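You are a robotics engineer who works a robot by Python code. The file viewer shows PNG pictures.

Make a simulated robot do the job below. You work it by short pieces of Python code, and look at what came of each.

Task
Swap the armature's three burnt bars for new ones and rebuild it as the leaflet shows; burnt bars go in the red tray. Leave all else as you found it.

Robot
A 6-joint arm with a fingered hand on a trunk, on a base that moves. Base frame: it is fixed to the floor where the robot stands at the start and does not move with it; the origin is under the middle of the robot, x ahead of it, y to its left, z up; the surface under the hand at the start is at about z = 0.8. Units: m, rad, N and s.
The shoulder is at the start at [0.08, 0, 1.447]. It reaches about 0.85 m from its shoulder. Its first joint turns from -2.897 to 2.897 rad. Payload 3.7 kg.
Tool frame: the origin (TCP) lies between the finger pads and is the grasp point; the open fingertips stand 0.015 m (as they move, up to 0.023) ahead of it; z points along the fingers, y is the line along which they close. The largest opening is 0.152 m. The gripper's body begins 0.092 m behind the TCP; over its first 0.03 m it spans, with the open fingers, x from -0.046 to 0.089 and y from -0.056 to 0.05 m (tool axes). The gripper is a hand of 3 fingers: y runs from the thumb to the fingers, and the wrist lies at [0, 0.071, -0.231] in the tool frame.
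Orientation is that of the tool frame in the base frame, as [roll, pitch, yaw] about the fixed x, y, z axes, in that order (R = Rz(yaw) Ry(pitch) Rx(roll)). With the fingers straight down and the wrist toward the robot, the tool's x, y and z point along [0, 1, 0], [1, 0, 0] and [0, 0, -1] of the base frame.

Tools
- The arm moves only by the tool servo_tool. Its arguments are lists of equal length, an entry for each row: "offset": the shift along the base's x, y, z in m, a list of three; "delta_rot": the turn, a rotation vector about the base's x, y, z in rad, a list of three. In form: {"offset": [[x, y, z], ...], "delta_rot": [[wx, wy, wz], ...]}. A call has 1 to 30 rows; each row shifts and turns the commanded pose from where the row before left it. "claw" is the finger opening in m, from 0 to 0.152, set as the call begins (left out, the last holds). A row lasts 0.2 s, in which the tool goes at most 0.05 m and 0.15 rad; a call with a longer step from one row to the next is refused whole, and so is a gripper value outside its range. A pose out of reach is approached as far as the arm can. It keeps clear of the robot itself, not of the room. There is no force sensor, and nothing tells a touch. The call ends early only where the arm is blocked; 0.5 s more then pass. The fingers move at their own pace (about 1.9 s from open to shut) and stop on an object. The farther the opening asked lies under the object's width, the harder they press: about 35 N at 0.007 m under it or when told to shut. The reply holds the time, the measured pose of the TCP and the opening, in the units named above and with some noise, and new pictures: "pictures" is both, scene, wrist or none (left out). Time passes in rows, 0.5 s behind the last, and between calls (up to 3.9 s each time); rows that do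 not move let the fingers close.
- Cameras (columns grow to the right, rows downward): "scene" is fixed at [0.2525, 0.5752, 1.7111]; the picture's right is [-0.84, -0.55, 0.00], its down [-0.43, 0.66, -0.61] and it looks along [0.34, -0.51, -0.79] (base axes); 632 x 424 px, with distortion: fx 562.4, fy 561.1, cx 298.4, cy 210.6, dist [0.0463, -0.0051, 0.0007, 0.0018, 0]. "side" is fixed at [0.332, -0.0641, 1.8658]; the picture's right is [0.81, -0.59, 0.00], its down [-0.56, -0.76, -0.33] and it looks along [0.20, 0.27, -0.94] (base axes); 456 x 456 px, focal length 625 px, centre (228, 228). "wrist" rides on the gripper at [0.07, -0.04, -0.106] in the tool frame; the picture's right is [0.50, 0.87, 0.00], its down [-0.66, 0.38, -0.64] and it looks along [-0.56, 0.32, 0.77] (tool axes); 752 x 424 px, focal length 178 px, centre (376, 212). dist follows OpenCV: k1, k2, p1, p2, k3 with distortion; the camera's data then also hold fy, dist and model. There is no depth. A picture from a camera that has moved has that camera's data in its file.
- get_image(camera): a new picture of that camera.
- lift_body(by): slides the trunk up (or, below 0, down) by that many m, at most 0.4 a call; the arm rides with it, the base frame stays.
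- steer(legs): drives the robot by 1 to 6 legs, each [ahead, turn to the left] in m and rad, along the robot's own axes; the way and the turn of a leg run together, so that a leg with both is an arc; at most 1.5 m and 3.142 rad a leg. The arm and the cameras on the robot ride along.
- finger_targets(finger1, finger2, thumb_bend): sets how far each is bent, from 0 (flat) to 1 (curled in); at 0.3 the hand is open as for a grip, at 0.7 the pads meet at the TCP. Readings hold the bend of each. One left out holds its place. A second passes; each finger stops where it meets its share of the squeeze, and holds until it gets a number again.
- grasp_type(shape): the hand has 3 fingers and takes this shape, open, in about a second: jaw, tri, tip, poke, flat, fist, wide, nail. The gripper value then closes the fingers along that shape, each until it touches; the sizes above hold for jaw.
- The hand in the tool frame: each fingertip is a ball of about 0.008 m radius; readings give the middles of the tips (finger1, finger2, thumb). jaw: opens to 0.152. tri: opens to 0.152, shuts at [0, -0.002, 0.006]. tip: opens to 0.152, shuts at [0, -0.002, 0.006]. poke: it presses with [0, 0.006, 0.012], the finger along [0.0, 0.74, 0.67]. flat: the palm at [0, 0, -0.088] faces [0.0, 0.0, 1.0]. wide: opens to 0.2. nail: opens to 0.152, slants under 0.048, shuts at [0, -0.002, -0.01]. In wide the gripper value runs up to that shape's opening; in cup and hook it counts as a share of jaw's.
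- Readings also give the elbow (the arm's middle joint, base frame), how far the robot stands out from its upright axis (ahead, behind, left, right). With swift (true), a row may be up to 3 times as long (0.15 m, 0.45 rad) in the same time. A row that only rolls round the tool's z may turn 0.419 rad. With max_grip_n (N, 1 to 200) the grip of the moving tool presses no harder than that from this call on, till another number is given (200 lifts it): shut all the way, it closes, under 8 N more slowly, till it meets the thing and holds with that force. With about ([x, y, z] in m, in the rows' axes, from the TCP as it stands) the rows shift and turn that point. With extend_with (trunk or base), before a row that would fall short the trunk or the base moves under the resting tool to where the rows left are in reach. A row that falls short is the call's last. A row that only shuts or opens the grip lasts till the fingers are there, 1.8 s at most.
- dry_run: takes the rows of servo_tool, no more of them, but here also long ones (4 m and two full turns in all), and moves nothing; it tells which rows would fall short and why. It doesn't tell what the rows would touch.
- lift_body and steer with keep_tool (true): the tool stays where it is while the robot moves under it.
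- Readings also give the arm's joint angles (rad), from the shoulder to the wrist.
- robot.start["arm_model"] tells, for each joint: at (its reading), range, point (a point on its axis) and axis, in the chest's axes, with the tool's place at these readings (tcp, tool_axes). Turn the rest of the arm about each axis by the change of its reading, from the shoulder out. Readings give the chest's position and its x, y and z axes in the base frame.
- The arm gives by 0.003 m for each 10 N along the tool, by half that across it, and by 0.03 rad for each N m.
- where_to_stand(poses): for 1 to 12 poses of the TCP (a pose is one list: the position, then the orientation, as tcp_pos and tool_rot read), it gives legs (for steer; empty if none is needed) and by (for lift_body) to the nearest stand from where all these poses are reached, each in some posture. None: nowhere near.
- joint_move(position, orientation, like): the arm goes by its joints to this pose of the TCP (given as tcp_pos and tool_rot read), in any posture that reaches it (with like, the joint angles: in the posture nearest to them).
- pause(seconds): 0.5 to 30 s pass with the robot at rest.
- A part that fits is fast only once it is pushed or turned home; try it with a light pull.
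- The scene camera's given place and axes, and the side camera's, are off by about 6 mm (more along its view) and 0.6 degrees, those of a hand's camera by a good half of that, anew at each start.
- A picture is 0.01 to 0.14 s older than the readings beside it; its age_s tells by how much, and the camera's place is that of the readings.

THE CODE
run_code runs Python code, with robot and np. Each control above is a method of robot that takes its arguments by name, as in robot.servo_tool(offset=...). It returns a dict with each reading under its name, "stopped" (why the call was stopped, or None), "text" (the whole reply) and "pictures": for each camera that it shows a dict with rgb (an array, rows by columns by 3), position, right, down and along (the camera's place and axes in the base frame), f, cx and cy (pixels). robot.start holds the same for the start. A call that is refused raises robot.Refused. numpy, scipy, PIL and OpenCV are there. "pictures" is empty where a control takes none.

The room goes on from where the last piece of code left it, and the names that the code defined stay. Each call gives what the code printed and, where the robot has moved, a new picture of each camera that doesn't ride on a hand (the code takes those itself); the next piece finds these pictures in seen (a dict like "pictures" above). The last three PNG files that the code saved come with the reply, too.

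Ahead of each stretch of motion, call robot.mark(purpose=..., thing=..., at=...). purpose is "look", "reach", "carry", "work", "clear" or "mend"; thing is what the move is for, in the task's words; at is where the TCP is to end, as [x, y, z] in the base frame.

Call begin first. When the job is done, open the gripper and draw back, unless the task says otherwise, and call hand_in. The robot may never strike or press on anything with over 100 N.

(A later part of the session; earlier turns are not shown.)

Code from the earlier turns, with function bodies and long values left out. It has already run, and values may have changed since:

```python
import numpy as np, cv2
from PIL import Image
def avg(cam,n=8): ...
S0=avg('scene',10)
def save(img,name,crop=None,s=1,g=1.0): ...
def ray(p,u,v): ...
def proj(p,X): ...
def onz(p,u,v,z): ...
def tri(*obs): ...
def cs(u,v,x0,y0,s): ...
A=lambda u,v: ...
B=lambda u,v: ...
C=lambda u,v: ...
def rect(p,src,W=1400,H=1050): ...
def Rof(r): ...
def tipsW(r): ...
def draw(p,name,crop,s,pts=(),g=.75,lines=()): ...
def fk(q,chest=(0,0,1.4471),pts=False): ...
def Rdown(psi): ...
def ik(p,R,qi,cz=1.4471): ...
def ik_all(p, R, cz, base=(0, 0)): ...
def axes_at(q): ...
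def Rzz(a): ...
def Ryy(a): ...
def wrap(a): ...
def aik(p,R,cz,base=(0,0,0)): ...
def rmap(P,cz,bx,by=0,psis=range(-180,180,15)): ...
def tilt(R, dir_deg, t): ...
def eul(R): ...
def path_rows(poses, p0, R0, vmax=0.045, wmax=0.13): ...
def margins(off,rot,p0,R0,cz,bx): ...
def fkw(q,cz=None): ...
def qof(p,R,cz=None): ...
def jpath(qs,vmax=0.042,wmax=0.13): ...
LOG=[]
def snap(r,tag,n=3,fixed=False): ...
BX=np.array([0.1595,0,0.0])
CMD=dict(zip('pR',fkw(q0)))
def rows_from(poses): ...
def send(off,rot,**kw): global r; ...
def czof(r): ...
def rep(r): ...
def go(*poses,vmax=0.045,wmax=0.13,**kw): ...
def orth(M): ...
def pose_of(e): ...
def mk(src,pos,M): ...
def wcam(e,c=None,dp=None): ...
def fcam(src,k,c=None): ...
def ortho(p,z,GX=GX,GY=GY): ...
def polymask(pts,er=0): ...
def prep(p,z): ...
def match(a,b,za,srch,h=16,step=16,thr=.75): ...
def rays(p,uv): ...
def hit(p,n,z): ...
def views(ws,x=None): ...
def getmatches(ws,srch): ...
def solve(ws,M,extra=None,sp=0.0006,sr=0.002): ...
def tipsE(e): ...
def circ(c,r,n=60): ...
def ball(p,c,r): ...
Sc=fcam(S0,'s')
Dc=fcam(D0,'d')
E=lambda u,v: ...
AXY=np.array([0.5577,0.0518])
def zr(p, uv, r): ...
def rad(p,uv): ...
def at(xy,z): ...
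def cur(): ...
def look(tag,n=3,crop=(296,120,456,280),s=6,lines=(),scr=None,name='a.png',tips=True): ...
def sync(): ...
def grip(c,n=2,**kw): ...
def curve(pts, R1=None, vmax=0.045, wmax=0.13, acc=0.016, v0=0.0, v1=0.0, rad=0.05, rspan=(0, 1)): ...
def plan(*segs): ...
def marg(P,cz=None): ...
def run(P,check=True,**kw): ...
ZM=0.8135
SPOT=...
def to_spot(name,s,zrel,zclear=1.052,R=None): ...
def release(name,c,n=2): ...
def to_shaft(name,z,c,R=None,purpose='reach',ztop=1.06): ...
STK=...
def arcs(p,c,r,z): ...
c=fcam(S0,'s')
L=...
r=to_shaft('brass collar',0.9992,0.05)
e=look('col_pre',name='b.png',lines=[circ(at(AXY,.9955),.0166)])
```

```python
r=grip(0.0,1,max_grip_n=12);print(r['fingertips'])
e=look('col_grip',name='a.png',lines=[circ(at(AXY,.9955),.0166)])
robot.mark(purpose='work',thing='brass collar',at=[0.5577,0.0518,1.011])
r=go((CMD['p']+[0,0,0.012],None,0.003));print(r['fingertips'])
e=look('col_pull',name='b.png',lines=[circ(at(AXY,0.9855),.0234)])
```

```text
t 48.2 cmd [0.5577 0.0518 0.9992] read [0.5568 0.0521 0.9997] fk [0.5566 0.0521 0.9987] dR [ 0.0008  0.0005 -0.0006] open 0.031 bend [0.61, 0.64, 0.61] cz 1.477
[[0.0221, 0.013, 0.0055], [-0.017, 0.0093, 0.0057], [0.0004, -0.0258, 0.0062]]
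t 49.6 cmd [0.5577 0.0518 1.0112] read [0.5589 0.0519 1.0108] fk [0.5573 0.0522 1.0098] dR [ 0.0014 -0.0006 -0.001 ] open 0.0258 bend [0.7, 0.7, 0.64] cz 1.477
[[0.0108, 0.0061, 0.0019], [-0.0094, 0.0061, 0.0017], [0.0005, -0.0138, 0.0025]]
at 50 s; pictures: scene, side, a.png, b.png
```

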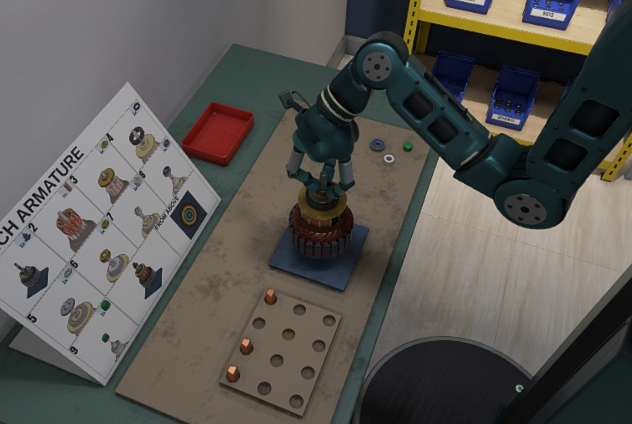

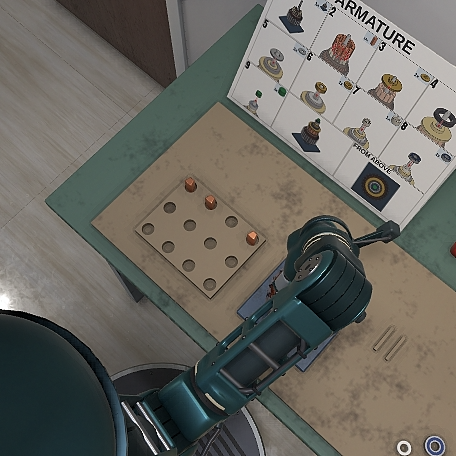

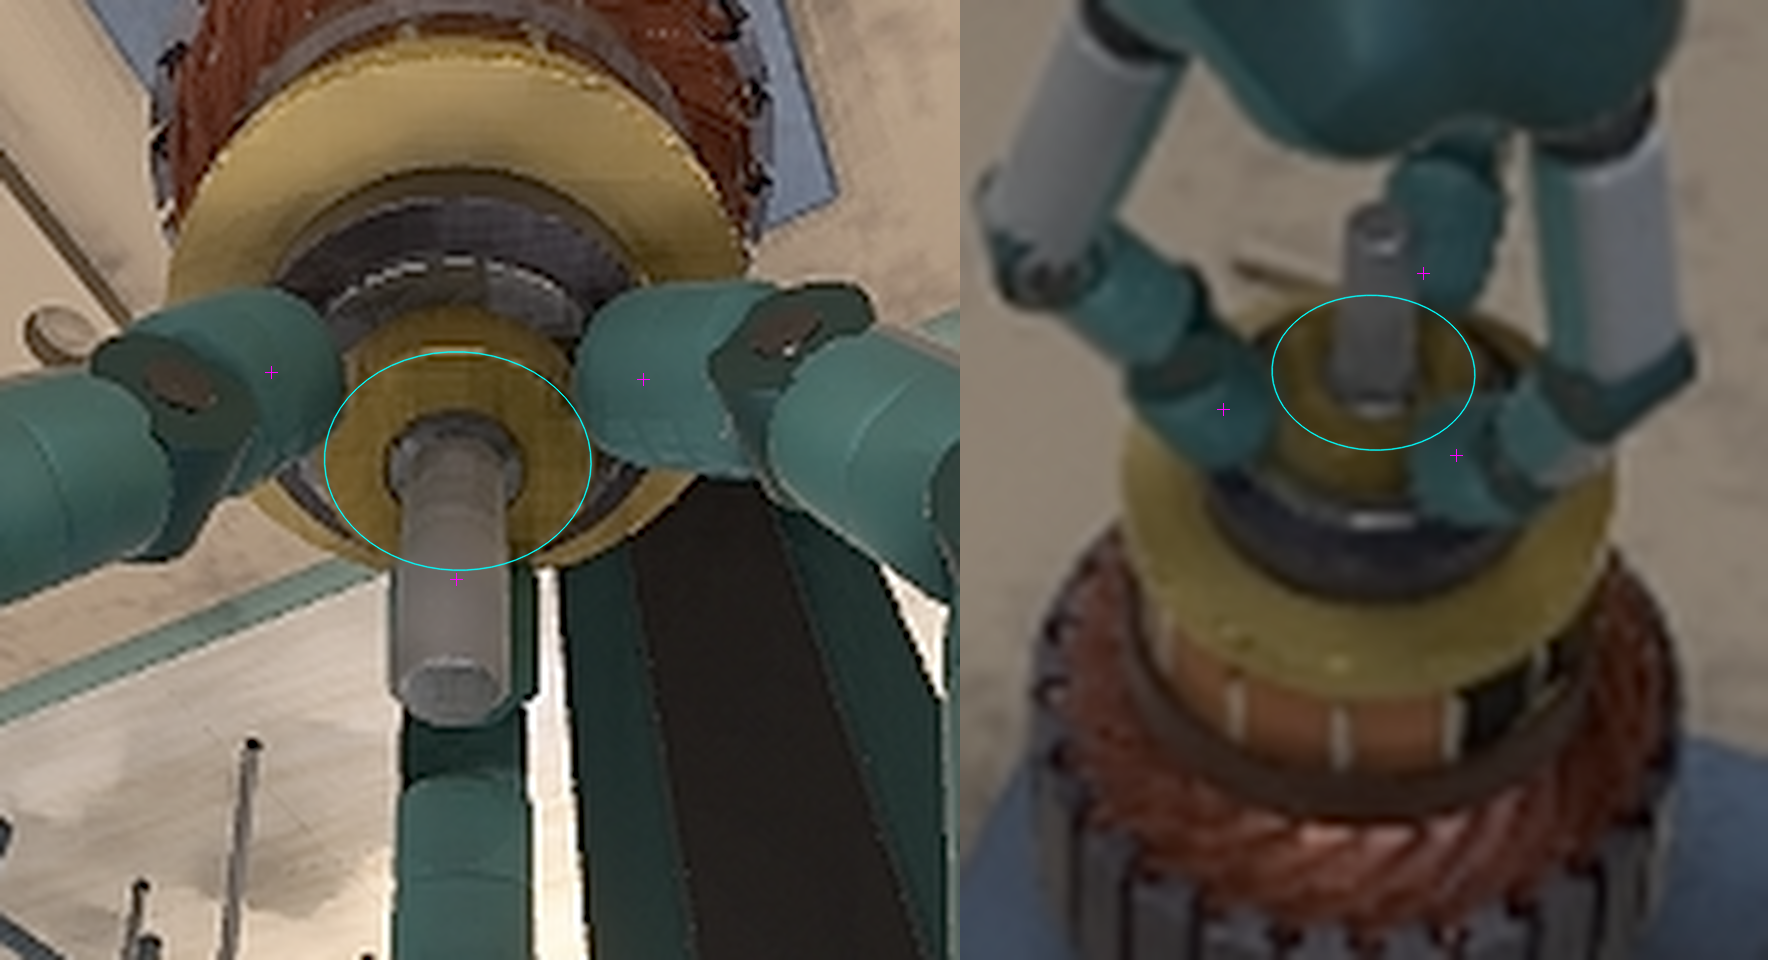

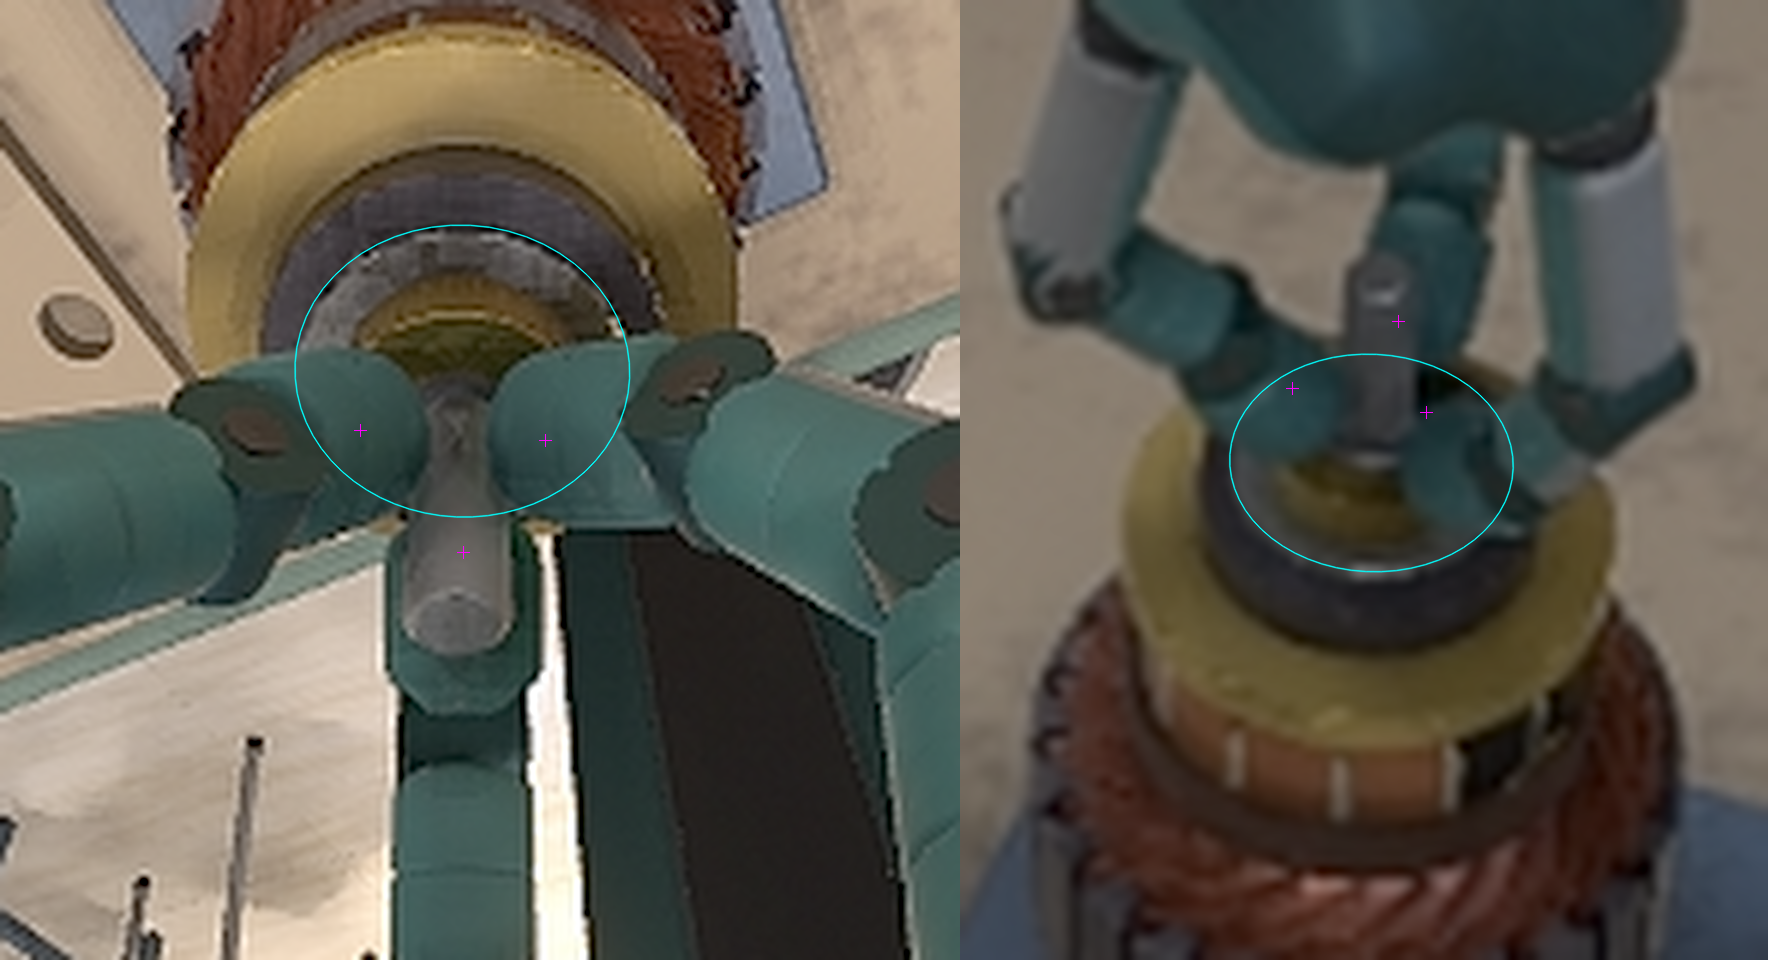

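```python
c3=wcam(LOG[3]);c1=wcam(LOG[1]);c2=wcam(LOG[2])
a3=lambda u,v:cs(u,v,415,0,12);a1=lambda u,v:cs(u-720,v,352,32,10)
print(tri((c3,*a3(332,595)),(c1,*a1(885,125)),(Dc,*B(1010,797))))
print(tri((c3,*a3(228,72)),(c1,*a1(1345,315)),(Dc,*B(1140,645))))
print(tri((c3,*a3(525,478)),(c1,*a1(820,420)),(Dc,*B(1095,868))))
print(tri((c1,*a1(1245,590)),(Dc,*B(1220,714))))
gx=np.arange(0.61,0.70,0.0002);gy=np.arange(-0.13,-0.04,0.0002)
save(np.vstack([np.hstack([ortho(c,z,gx,gy) for c in (c1,c2,c3,Dc)]) for z in (0.8175,0.8205)]),'a.png',g=.8)
```

```text
(array([ 0.6196, -0.0761,  0.8196]), [np.float64(0.0005787029940887818), np.float64(0.0008241653571814662), np.float64(0.001379864887319776)])
(array([ 0.667 , -0.0656,  0.8229]), [np.float64(0.00010179359391508723), np.float64(0.00028565160531641423), np.float64(0.00030736504426843016)])
(array([ 0.6247, -0.0997,  0.8197]), [np.float64(0.00012929341001433886), np.float64(0.0004969262880581453), np.float64(0.00045440632564456803)])
(array([ 0.672 , -0.0894,  0.8217]), [np.float64(0.00033459044130894377), np.float64(0.0003345904413089362)])
at 50 s; pictures: a.png
```

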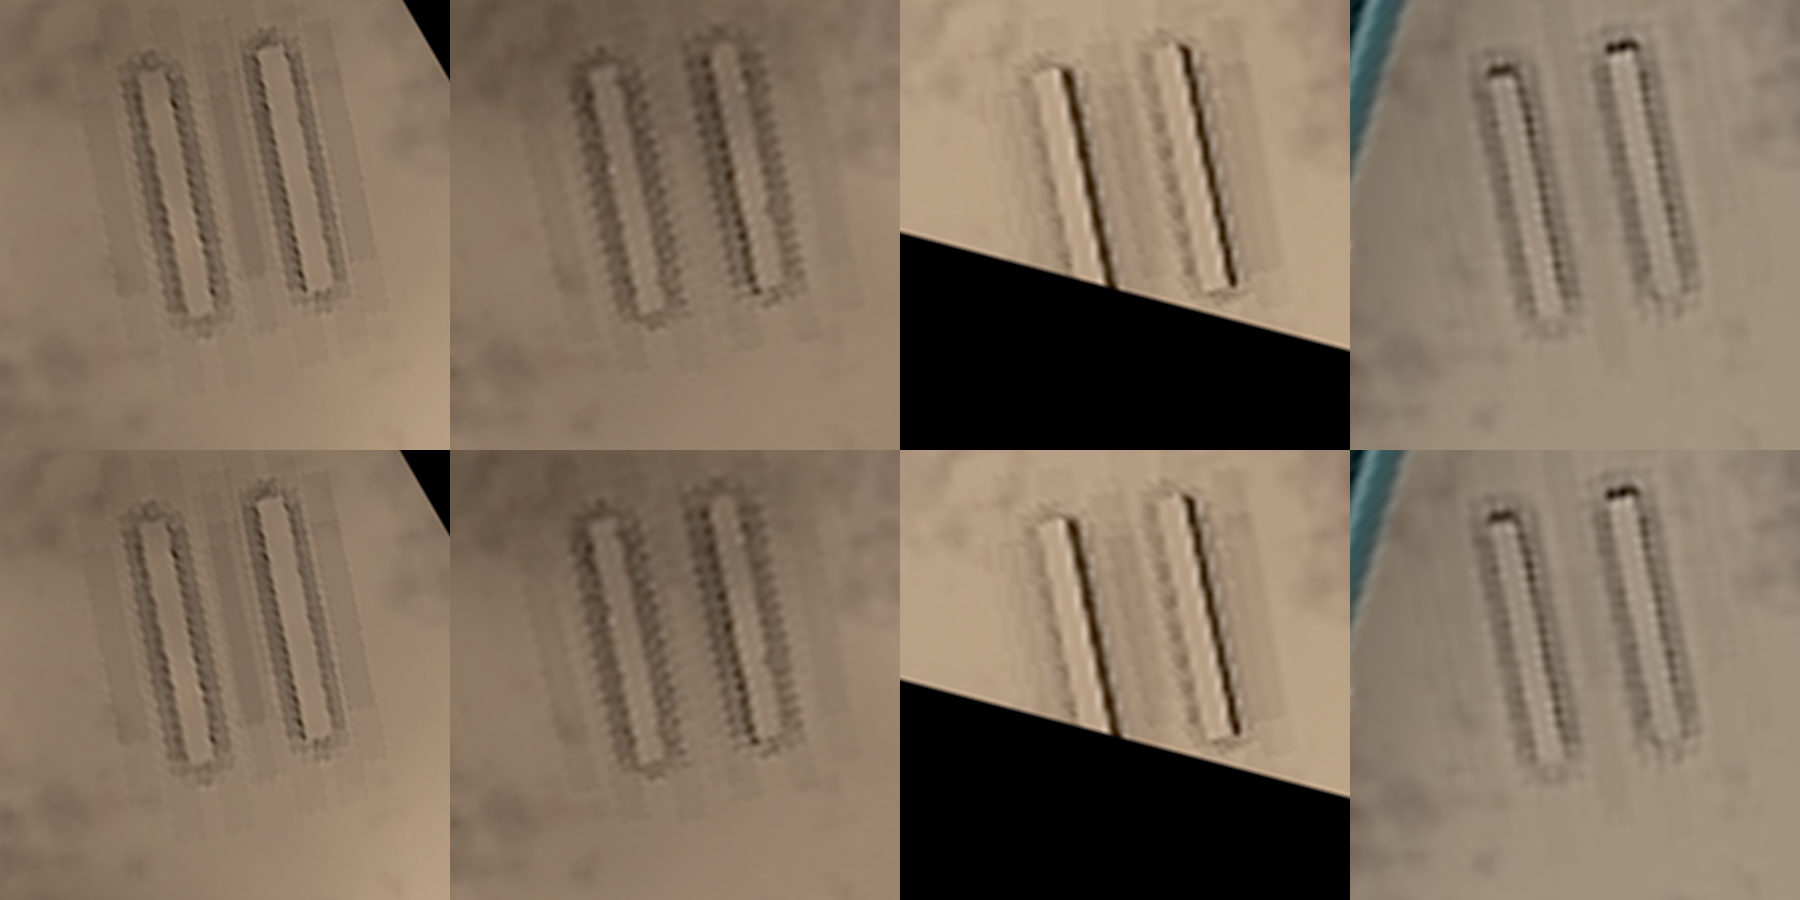

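```python
RAIL=(0.646,-0.083)
robot.mark(purpose='reach',thing='brass disc with ring, washer and collar',at=[0.5577,0.0518,0.9695])
P=plan(dict(pts=[at(AXY,0.9697)],vmax=.015))
off,rot=rows_from(P)
r=send([[0,0,0]]+off,[[0,0,0]]+rot,claw=0.104);print(r['fingertips'])
e=look('disc_pre',name='a.png',crop=(256,110,496,290),s=5,lines=[circ(at(AXY,.970),.042)],scr=(272,140,372,245))
```

```text
t 52.3 cmd [0.5577 0.0518 0.9697] read [0.5573 0.0521 0.9706] fk [0.5572 0.0517 0.9694] dR [ 0.0015 -0.0007 -0.001 ] open 0.1016 bend [0.43, 0.43, 0.44] cz 1.477
[[0.052, 0.0302, 0.0066], [-0.0521, 0.0302, 0.0056], [0.0, -0.0602, 0.006]]
at 52 s; pictures: scene, side
```

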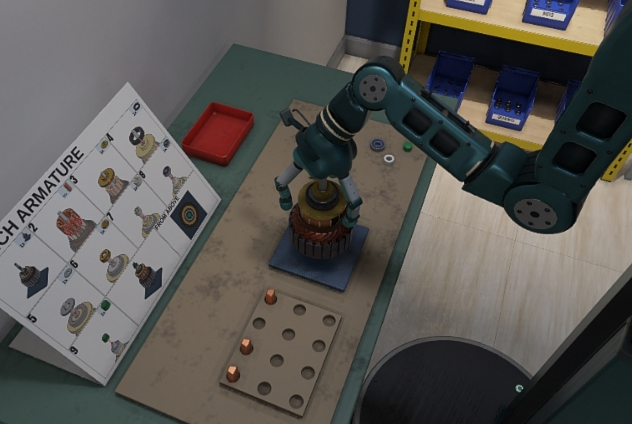

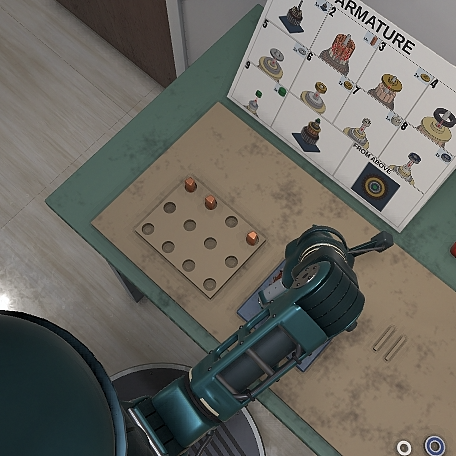

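```python
def show(e,name='a.png',crop=(296,120,456,280),s=6,lines=(),scr=None,tips=True):
    c=wcam(e);T=tipsE(e)
    i1=draw(c,None,crop,s,T if tips else [],lines=lines);sc=fcam(e['s'],'s')
    if scr is None:
        u,v=proj(sc,pose_of(e)[0]).astype(int);u=int(np.clip(u,40,592));v=int(np.clip(v,35,360));scr=(u-40,v-35,u+40,v+60)
    i2=draw(sc,None,scr,i1.shape[0]/(scr[3]-scr[1]),T if tips else [],lines=lines)
    h=min(len(i1),len(i2));im=Image.fromarray(np.hstack([i1[:h],i2[:h]]))
    if im.width>1800: im=im.resize((1800,int(im.height*1800/im.width)),Image.LANCZOS)
    im.save(name)
def look(tag,n=3,**kw):
    e=snap(r,tag,n,fixed=True);show(e,**kw);return e
WIDE=dict(crop=(256,110,496,290),s=5,scr=(272,140,372,245))
show(e,lines=[circ(at(AXY,.970),.042)],**WIDE)
```

```text
at 52 s; pictures: a.png
```

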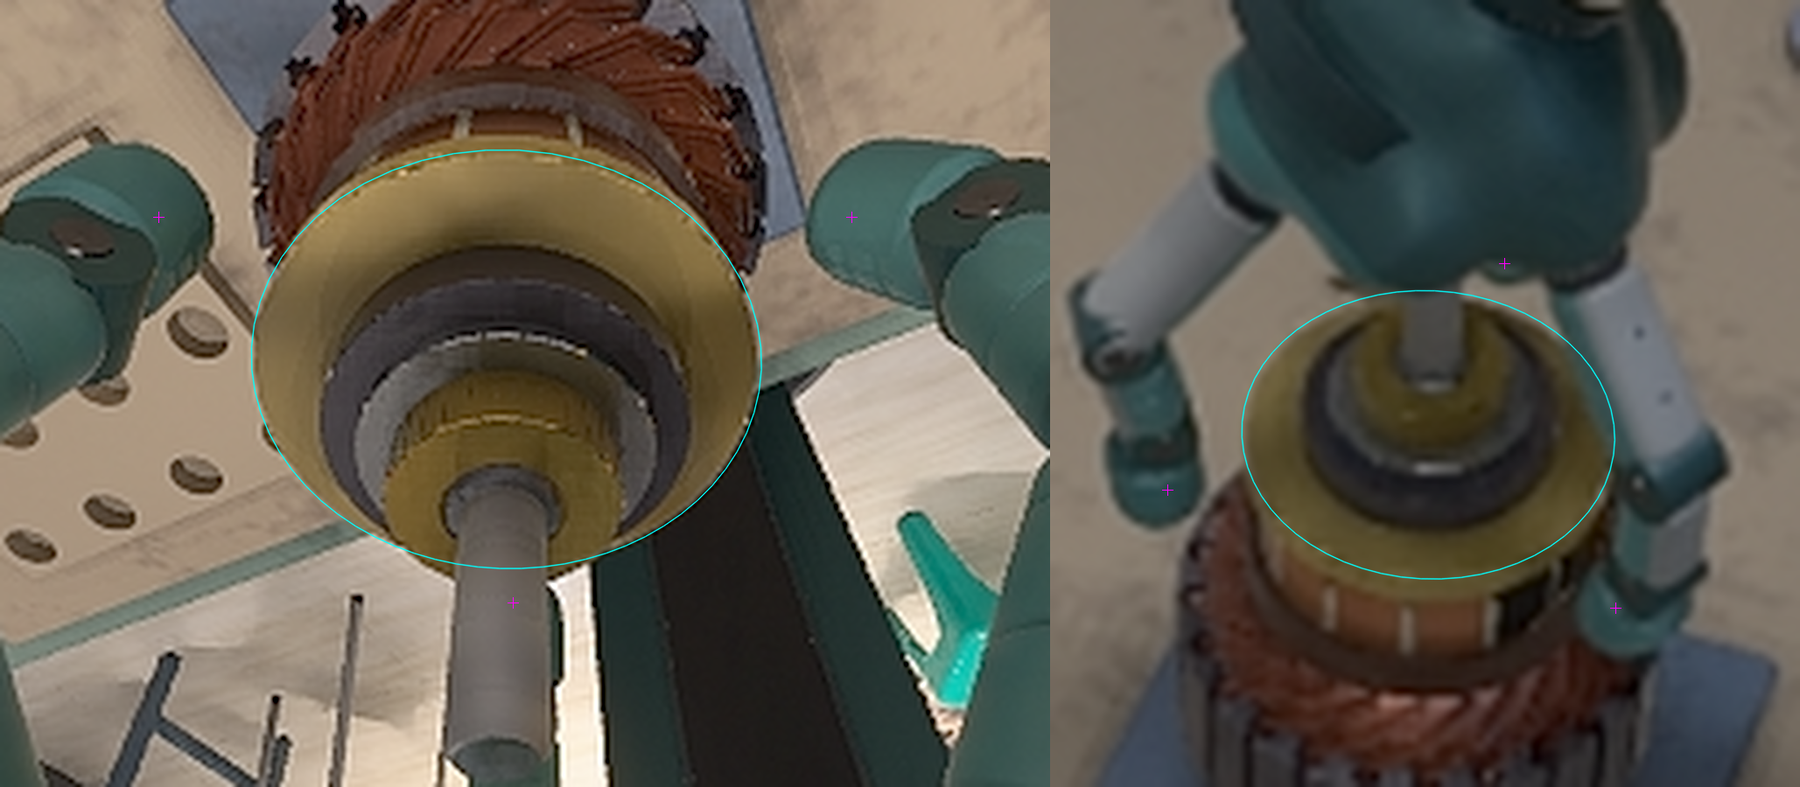

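```python
r=send([[0,0,-0.001],[0,0,0]],[[0,0,0]]*2,claw=0.0,max_grip_n=20);print(r['fingertips'])
e=look('disc_grip',name='a.png',lines=[circ(at(AXY,.970),.042)],**WIDE)
robot.mark(purpose='work',thing='brass disc with ring, washer and collar',at=[0.5577,0.0518,0.974])
r=go((CMD['p']+[0,0,0.005],None,0.0017));print(r['fingertips'])
e=look('disc_pull',name='b.png',lines=[circ(at(AXY,.970),.042)],**WIDE)
```

```text
t 53.2 cmd [0.5577 0.0518 0.9687] read [0.558  0.0508 0.9698] fk [0.5569 0.0516 0.9678] dR [ 0.001  -0.0005 -0.0008] open 0.0883 bend [0.48, 0.47, 0.46] cz 1.477
[[0.0443, 0.0254, 0.0057], [-0.0453, 0.0262, 0.0066], [0.0003, -0.0541, 0.0057]]
t 54.2 cmd [0.5577 0.0518 0.9737] read [0.5584 0.0523 0.9704] fk [0.5559 0.0516 0.9692] dR [0.0005 0.0015 0.0011] open 0.0763 bend [0.5, 0.5, 0.5] cz 1.477
[[0.0396, 0.0228, 0.006], [-0.0397, 0.0229, 0.0057], [0.0001, -0.0469, 0.0065]]
at 54 s; pictures: scene, side, a.png, b.png
```

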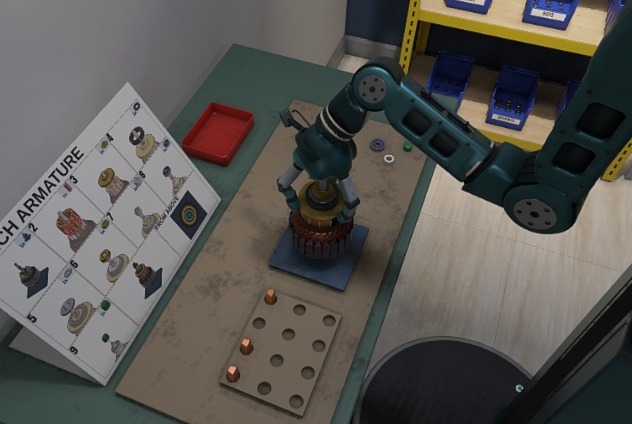

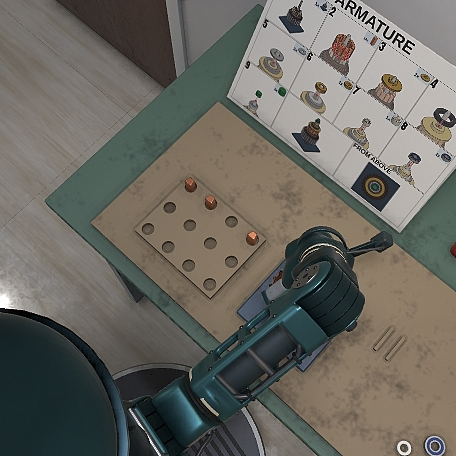

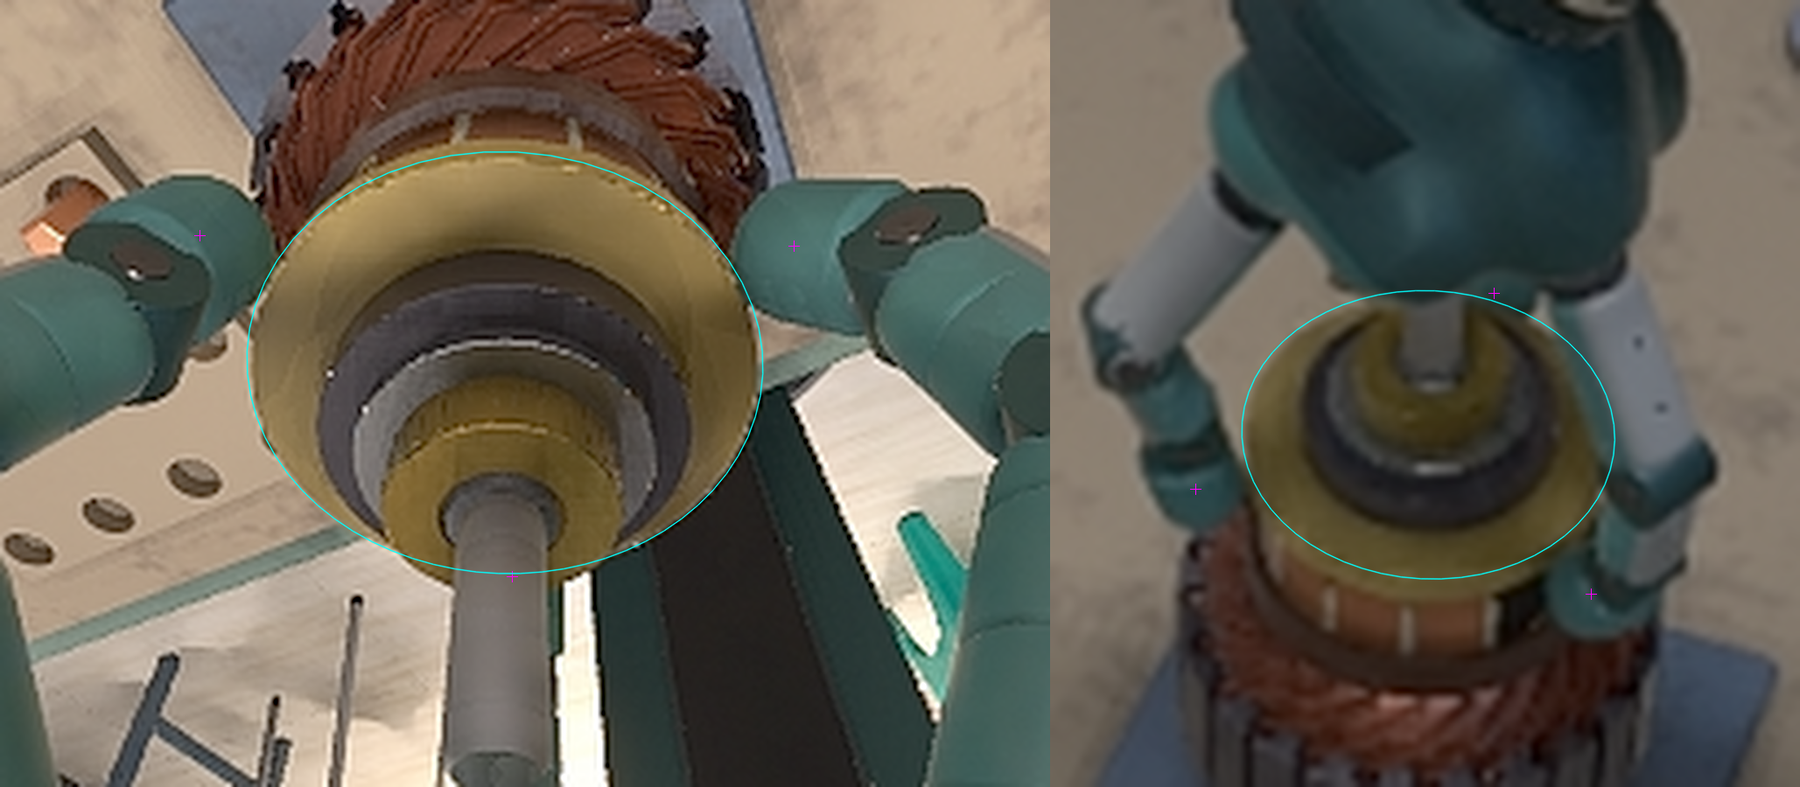

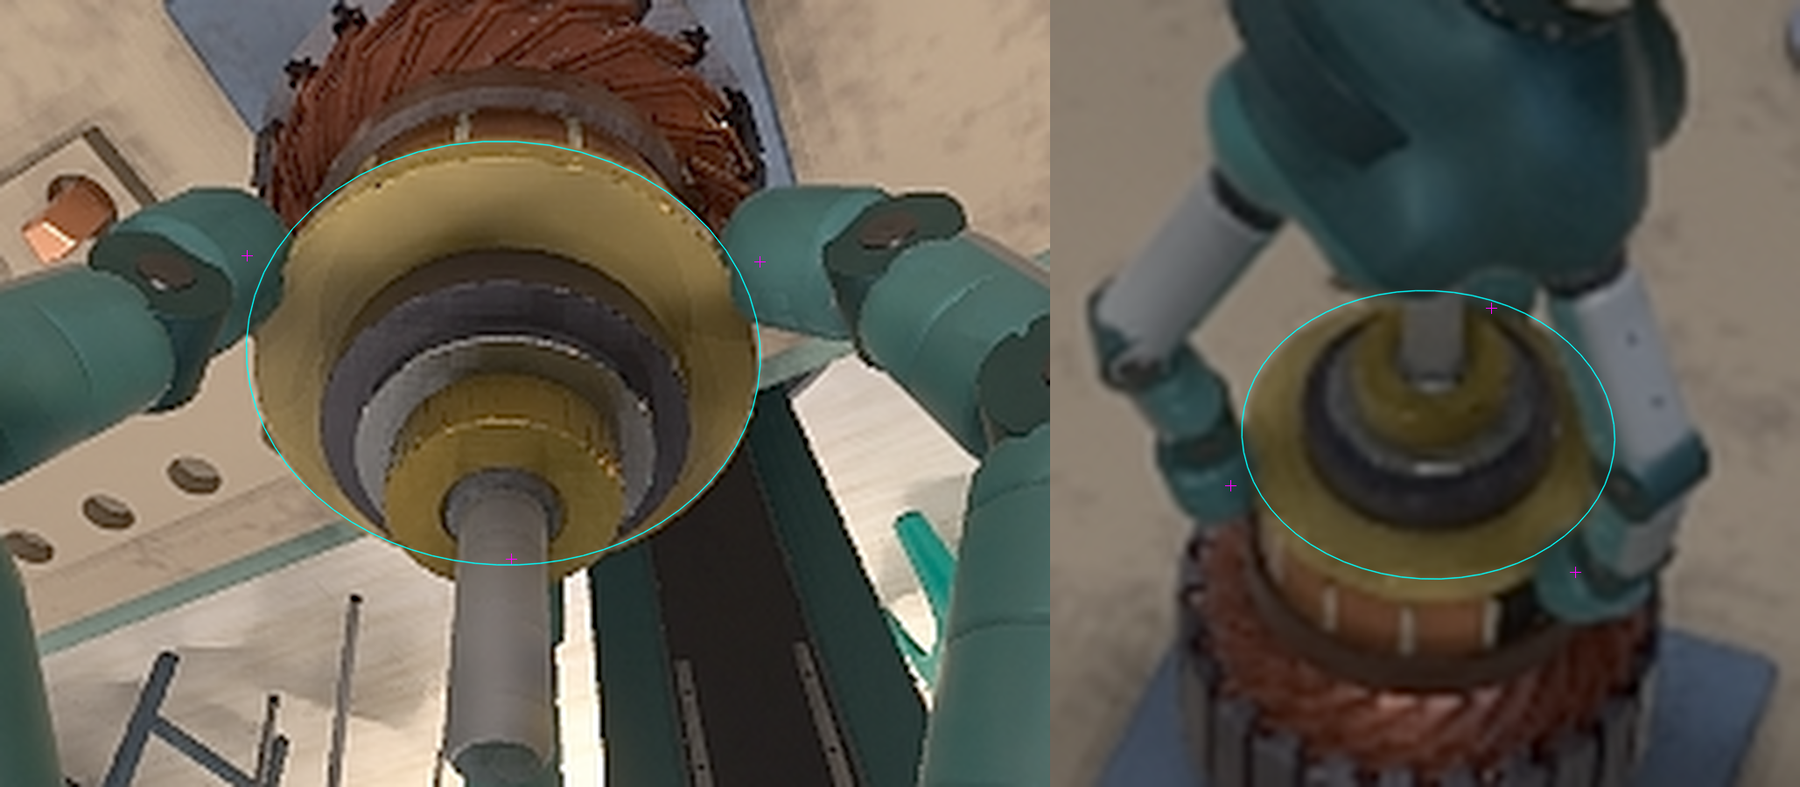

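```python
D1=avg('side',25);S1=avg('scene',25)
ims=[]
for p,k in((S1,'s'),(D1,'d')):
    c=fcam(p,k)
    Lc=[tri((Sc,*a),(Dc,*b))[0] for a,b in [((105.5,386),(227,97)),((221.5,199.5),(399.5,233))]]
    ex=(Lc[1]-Lc[0]);ex/=np.linalg.norm(ex);o,d=ray(Sc,127.5,81.5);top=o+((Lc[1]-o)@ex)/(d@ex)*d;ey=top-Lc[1]
    im=rect(c,proj(c,[Lc[0]+ey,top,Lc[1],Lc[0]]),2800,2100)
    ims.append(np.hstack([im[830:1450,850:1430],im[830:1450,2150:2730],im[1450:2070,200:780]]))
save(np.vstack(ims),'a.png',g=.9)
W1=avg('wrist',12);draw(W1,'b.png',(330,175,420,290),12)
```

```text
at 54 s; pictures: a.png, b.png
```

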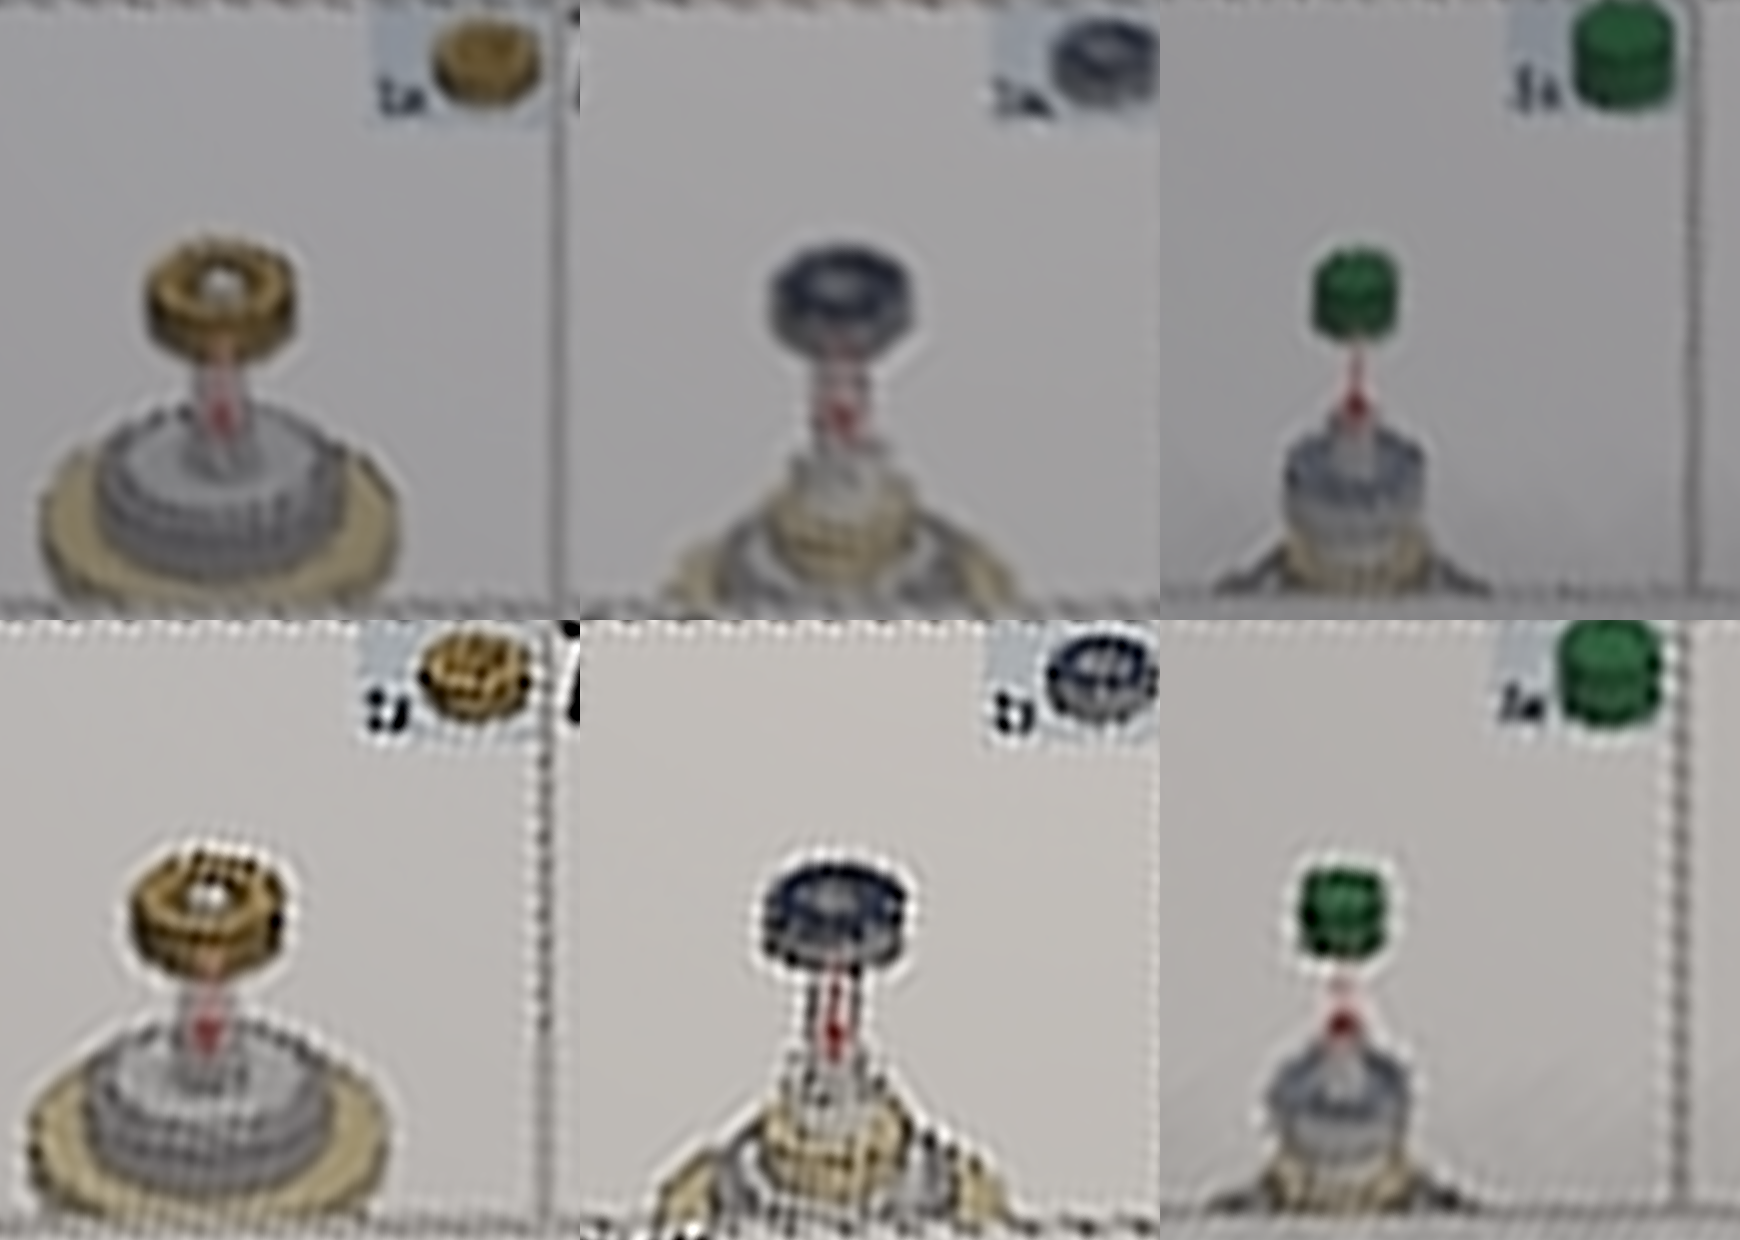

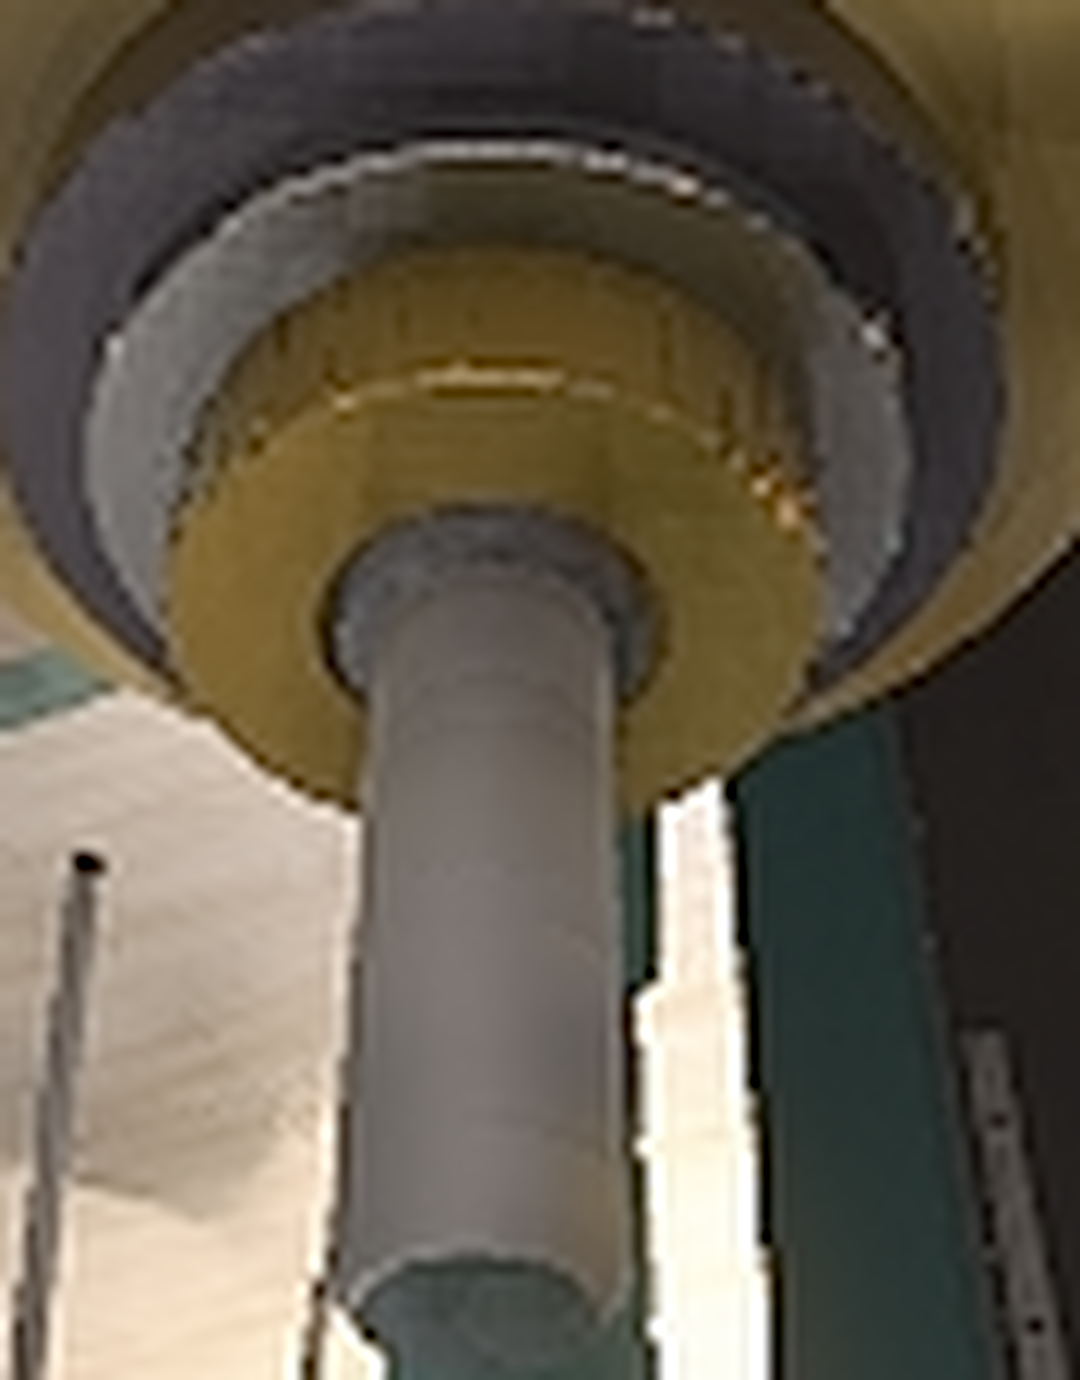

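```python
r=go((CMD['p']+[0,0,0.0025],None,0.00125));print(r['fingertips'])
e=look('disc_pull2',name='b.png',lines=[circ(at(AXY,.970),.042)],**WIDE)
```

```text
t 54.9 cmd [0.5577 0.0518 0.9762] read [0.5584 0.0521 0.9709] fk [0.5572 0.0513 0.9712] dR [-0.0003 -0.0024 -0.0011] open 0.0763 bend [0.5, 0.5, 0.5] cz 1.477
[[0.0396, 0.0228, 0.006], [-0.0397, 0.0229, 0.0057], [0.0001, -0.0469, 0.0065]]
at 55 s; pictures: scene, side, b.png
```

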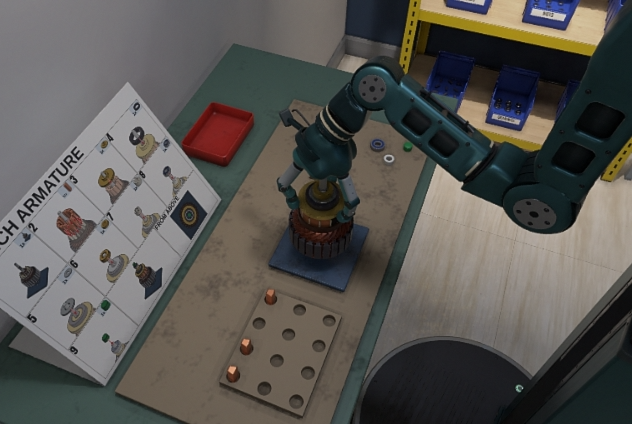

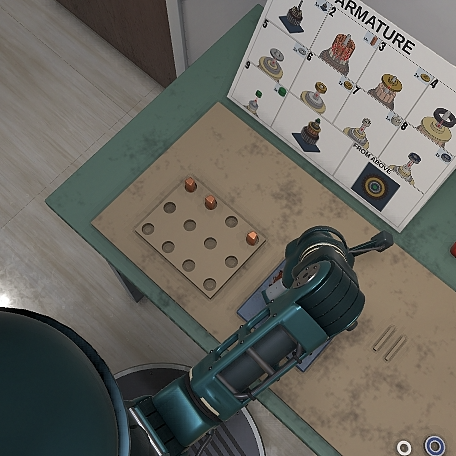

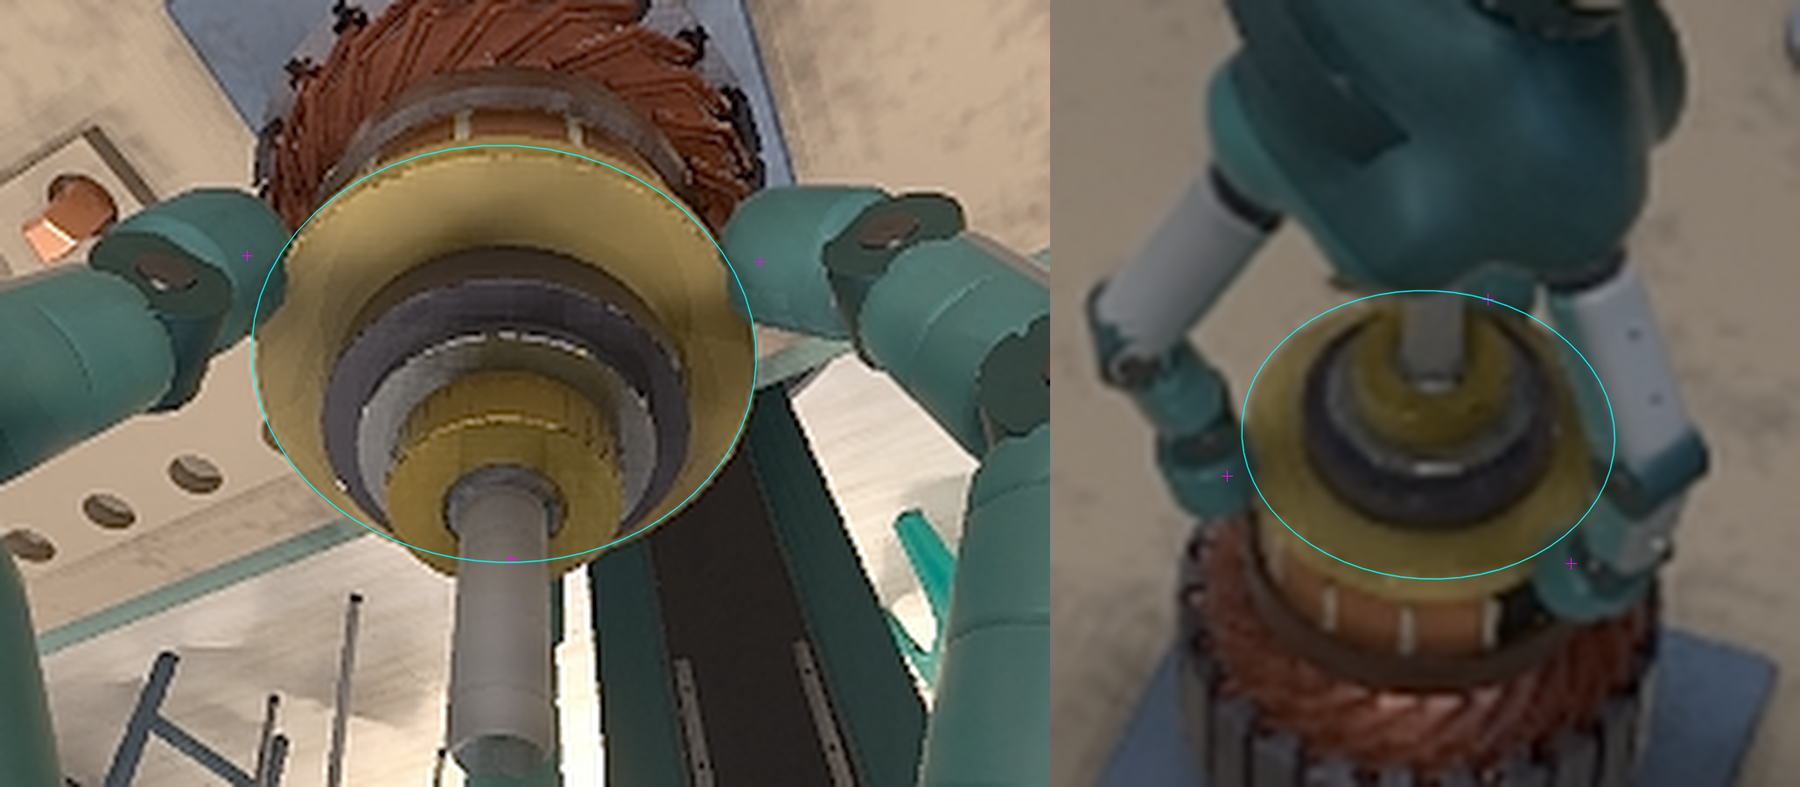

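```python
e=LOG[-2];c=wcam(e);Bz=lambda u,v:cs(u,v,330,175,12)
print('collar r',rad(c,Bz(165,610)),rad(c,Bz(825,600)),'washer',rad(c,Bz(85,470)),rad(c,Bz(912,460)),'thick',rad(c,Bz(335,620)),rad(c,Bz(660,620)),'shaft',rad(c,Bz(362,800)),rad(c,Bz(618,800)))
for n,y,rr in(('collar top',375,.0168),('collar bottom',246,.0168),('washer top',150,.023),('washer bottom',128,.023),('collar bore far side',505,.0083)):
    print(n,zr(c,Bz(495,y),rr))
for z in (0.997,1.01):
    print([(p,(lambda o:round(float(o[0][0]),2) if o else None)(aik(at(AXY,z),Rdown(p),1.477,BX))) for p in range(-175,-65,5)])
    print([(p,(lambda o:round(float(o[0][0]),2) if o else None)(aik(at(AXY,z),Rdown(p),1.477,BX))) for p in range(80,200,5)])
for bx in (0,.05,.1): print(bx,[p for p in range(-175,0,5) if (lambda o:o and o[0][0]>0.02)(aik(at(AXY,.997),Rdown(p),1.479,(bx,0,0)))])
```

```text
collar r 0.01600750743882072 0.01728896989486919 washer 0.021329865299366566 0.022784233437789368 thick 0.0076322306707845965 0.008940865052857704 shaft 0.005486118262998073 0.006506905963091051
collar top [0.5737 0.0467 0.9979]
collar bottom [0.5738 0.0469 0.9875]
washer top [0.5797 0.0452 0.9885]
washer bottom [0.5797 0.0452 0.9866]
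collar bore far side [0.5655 0.049  0.9973]
[(-175, -0.05), (-170, -0.12), (-165, -0.02), (-160, 0.07), (-155, 0.17), (-150, 0.27), (-145, 0.36), (-140, 0.44), (-135, 0.46), (-130, 0.44), (-125, 0.39), (-120, 0.34), (-115, 0.3), (-110, 0.25), (-105, 0.2), (-100, 0.15), (-95, 0.1), (-90, 0.05), (-85, -0.0), (-80, -0.05), (-75, -0.1), (-70, -0.15)]
[(80, -0.23), (85, -0.18), (90, -0.13), (95, -0.09), (100, -0.04), (105, 0.01), (110, 0.06), (115, 0.11), (120, 0.16), (125, 0.21), (130, 0.26), (135, 0.31), (140, 0.36), (145, 0.4), (150, 0.45), (155, 0.46), (160, 0.42), (165, 0.33), (170, 0.24), (175, 0.14), (180, 0.05), (185, -0.05), (190, -0.12), (195, -0.02)]
[(-175, -0.06), (-170, -0.13), (-165, -0.03), (-160, 0.07), (-155, 0.16), (-150, 0.25), (-145, 0.34), (-140, 0.41), (-135, 0.42), (-130, 0.39), (-125, 0.35), (-120, 0.3), (-115, 0.26), (-110, 0.21), (-105, 0.16), (-100, 0.11), (-95, 0.06), (-90, 0.01), (-85, -0.04), (-80, -0.09), (-75, -0.13), (-70, -0.18)]
[(80, -0.26), (85, -0.21), (90, -0.17), (95, -0.12), (100, -0.07), (105, -0.02), (110, 0.03), (115, 0.08), (120, 0.13), (125, 0.18), (130, 0.22), (135, 0.27), (140, 0.32), (145, 0.36), (150, 0.4), (155, 0.42), (160, 0.4), (165, 0.31), (170, 0.22), (175, 0.13), (180, 0.04), (185, -0.06), (190, -0.13), (195, -0.03)]
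0 [-165, -160, -155, -150, -145, -140, -135, -130, -125, -120, -115, -110, -105, -100, -95, -90, -85, -80, -75, -70, -65, -60]
0.05 [-165, -160, -155, -150, -145, -140, -135, -130, -125, -120, -115, -110, -105, -100, -95, -90, -85, -80, -75]
0.1 [-160, -155, -150, -145, -140, -135, -130, -125, -120, -115, -110, -105, -100, -95, -90, -85]
at 55 s; pictures: none, as the robot has not moved
```

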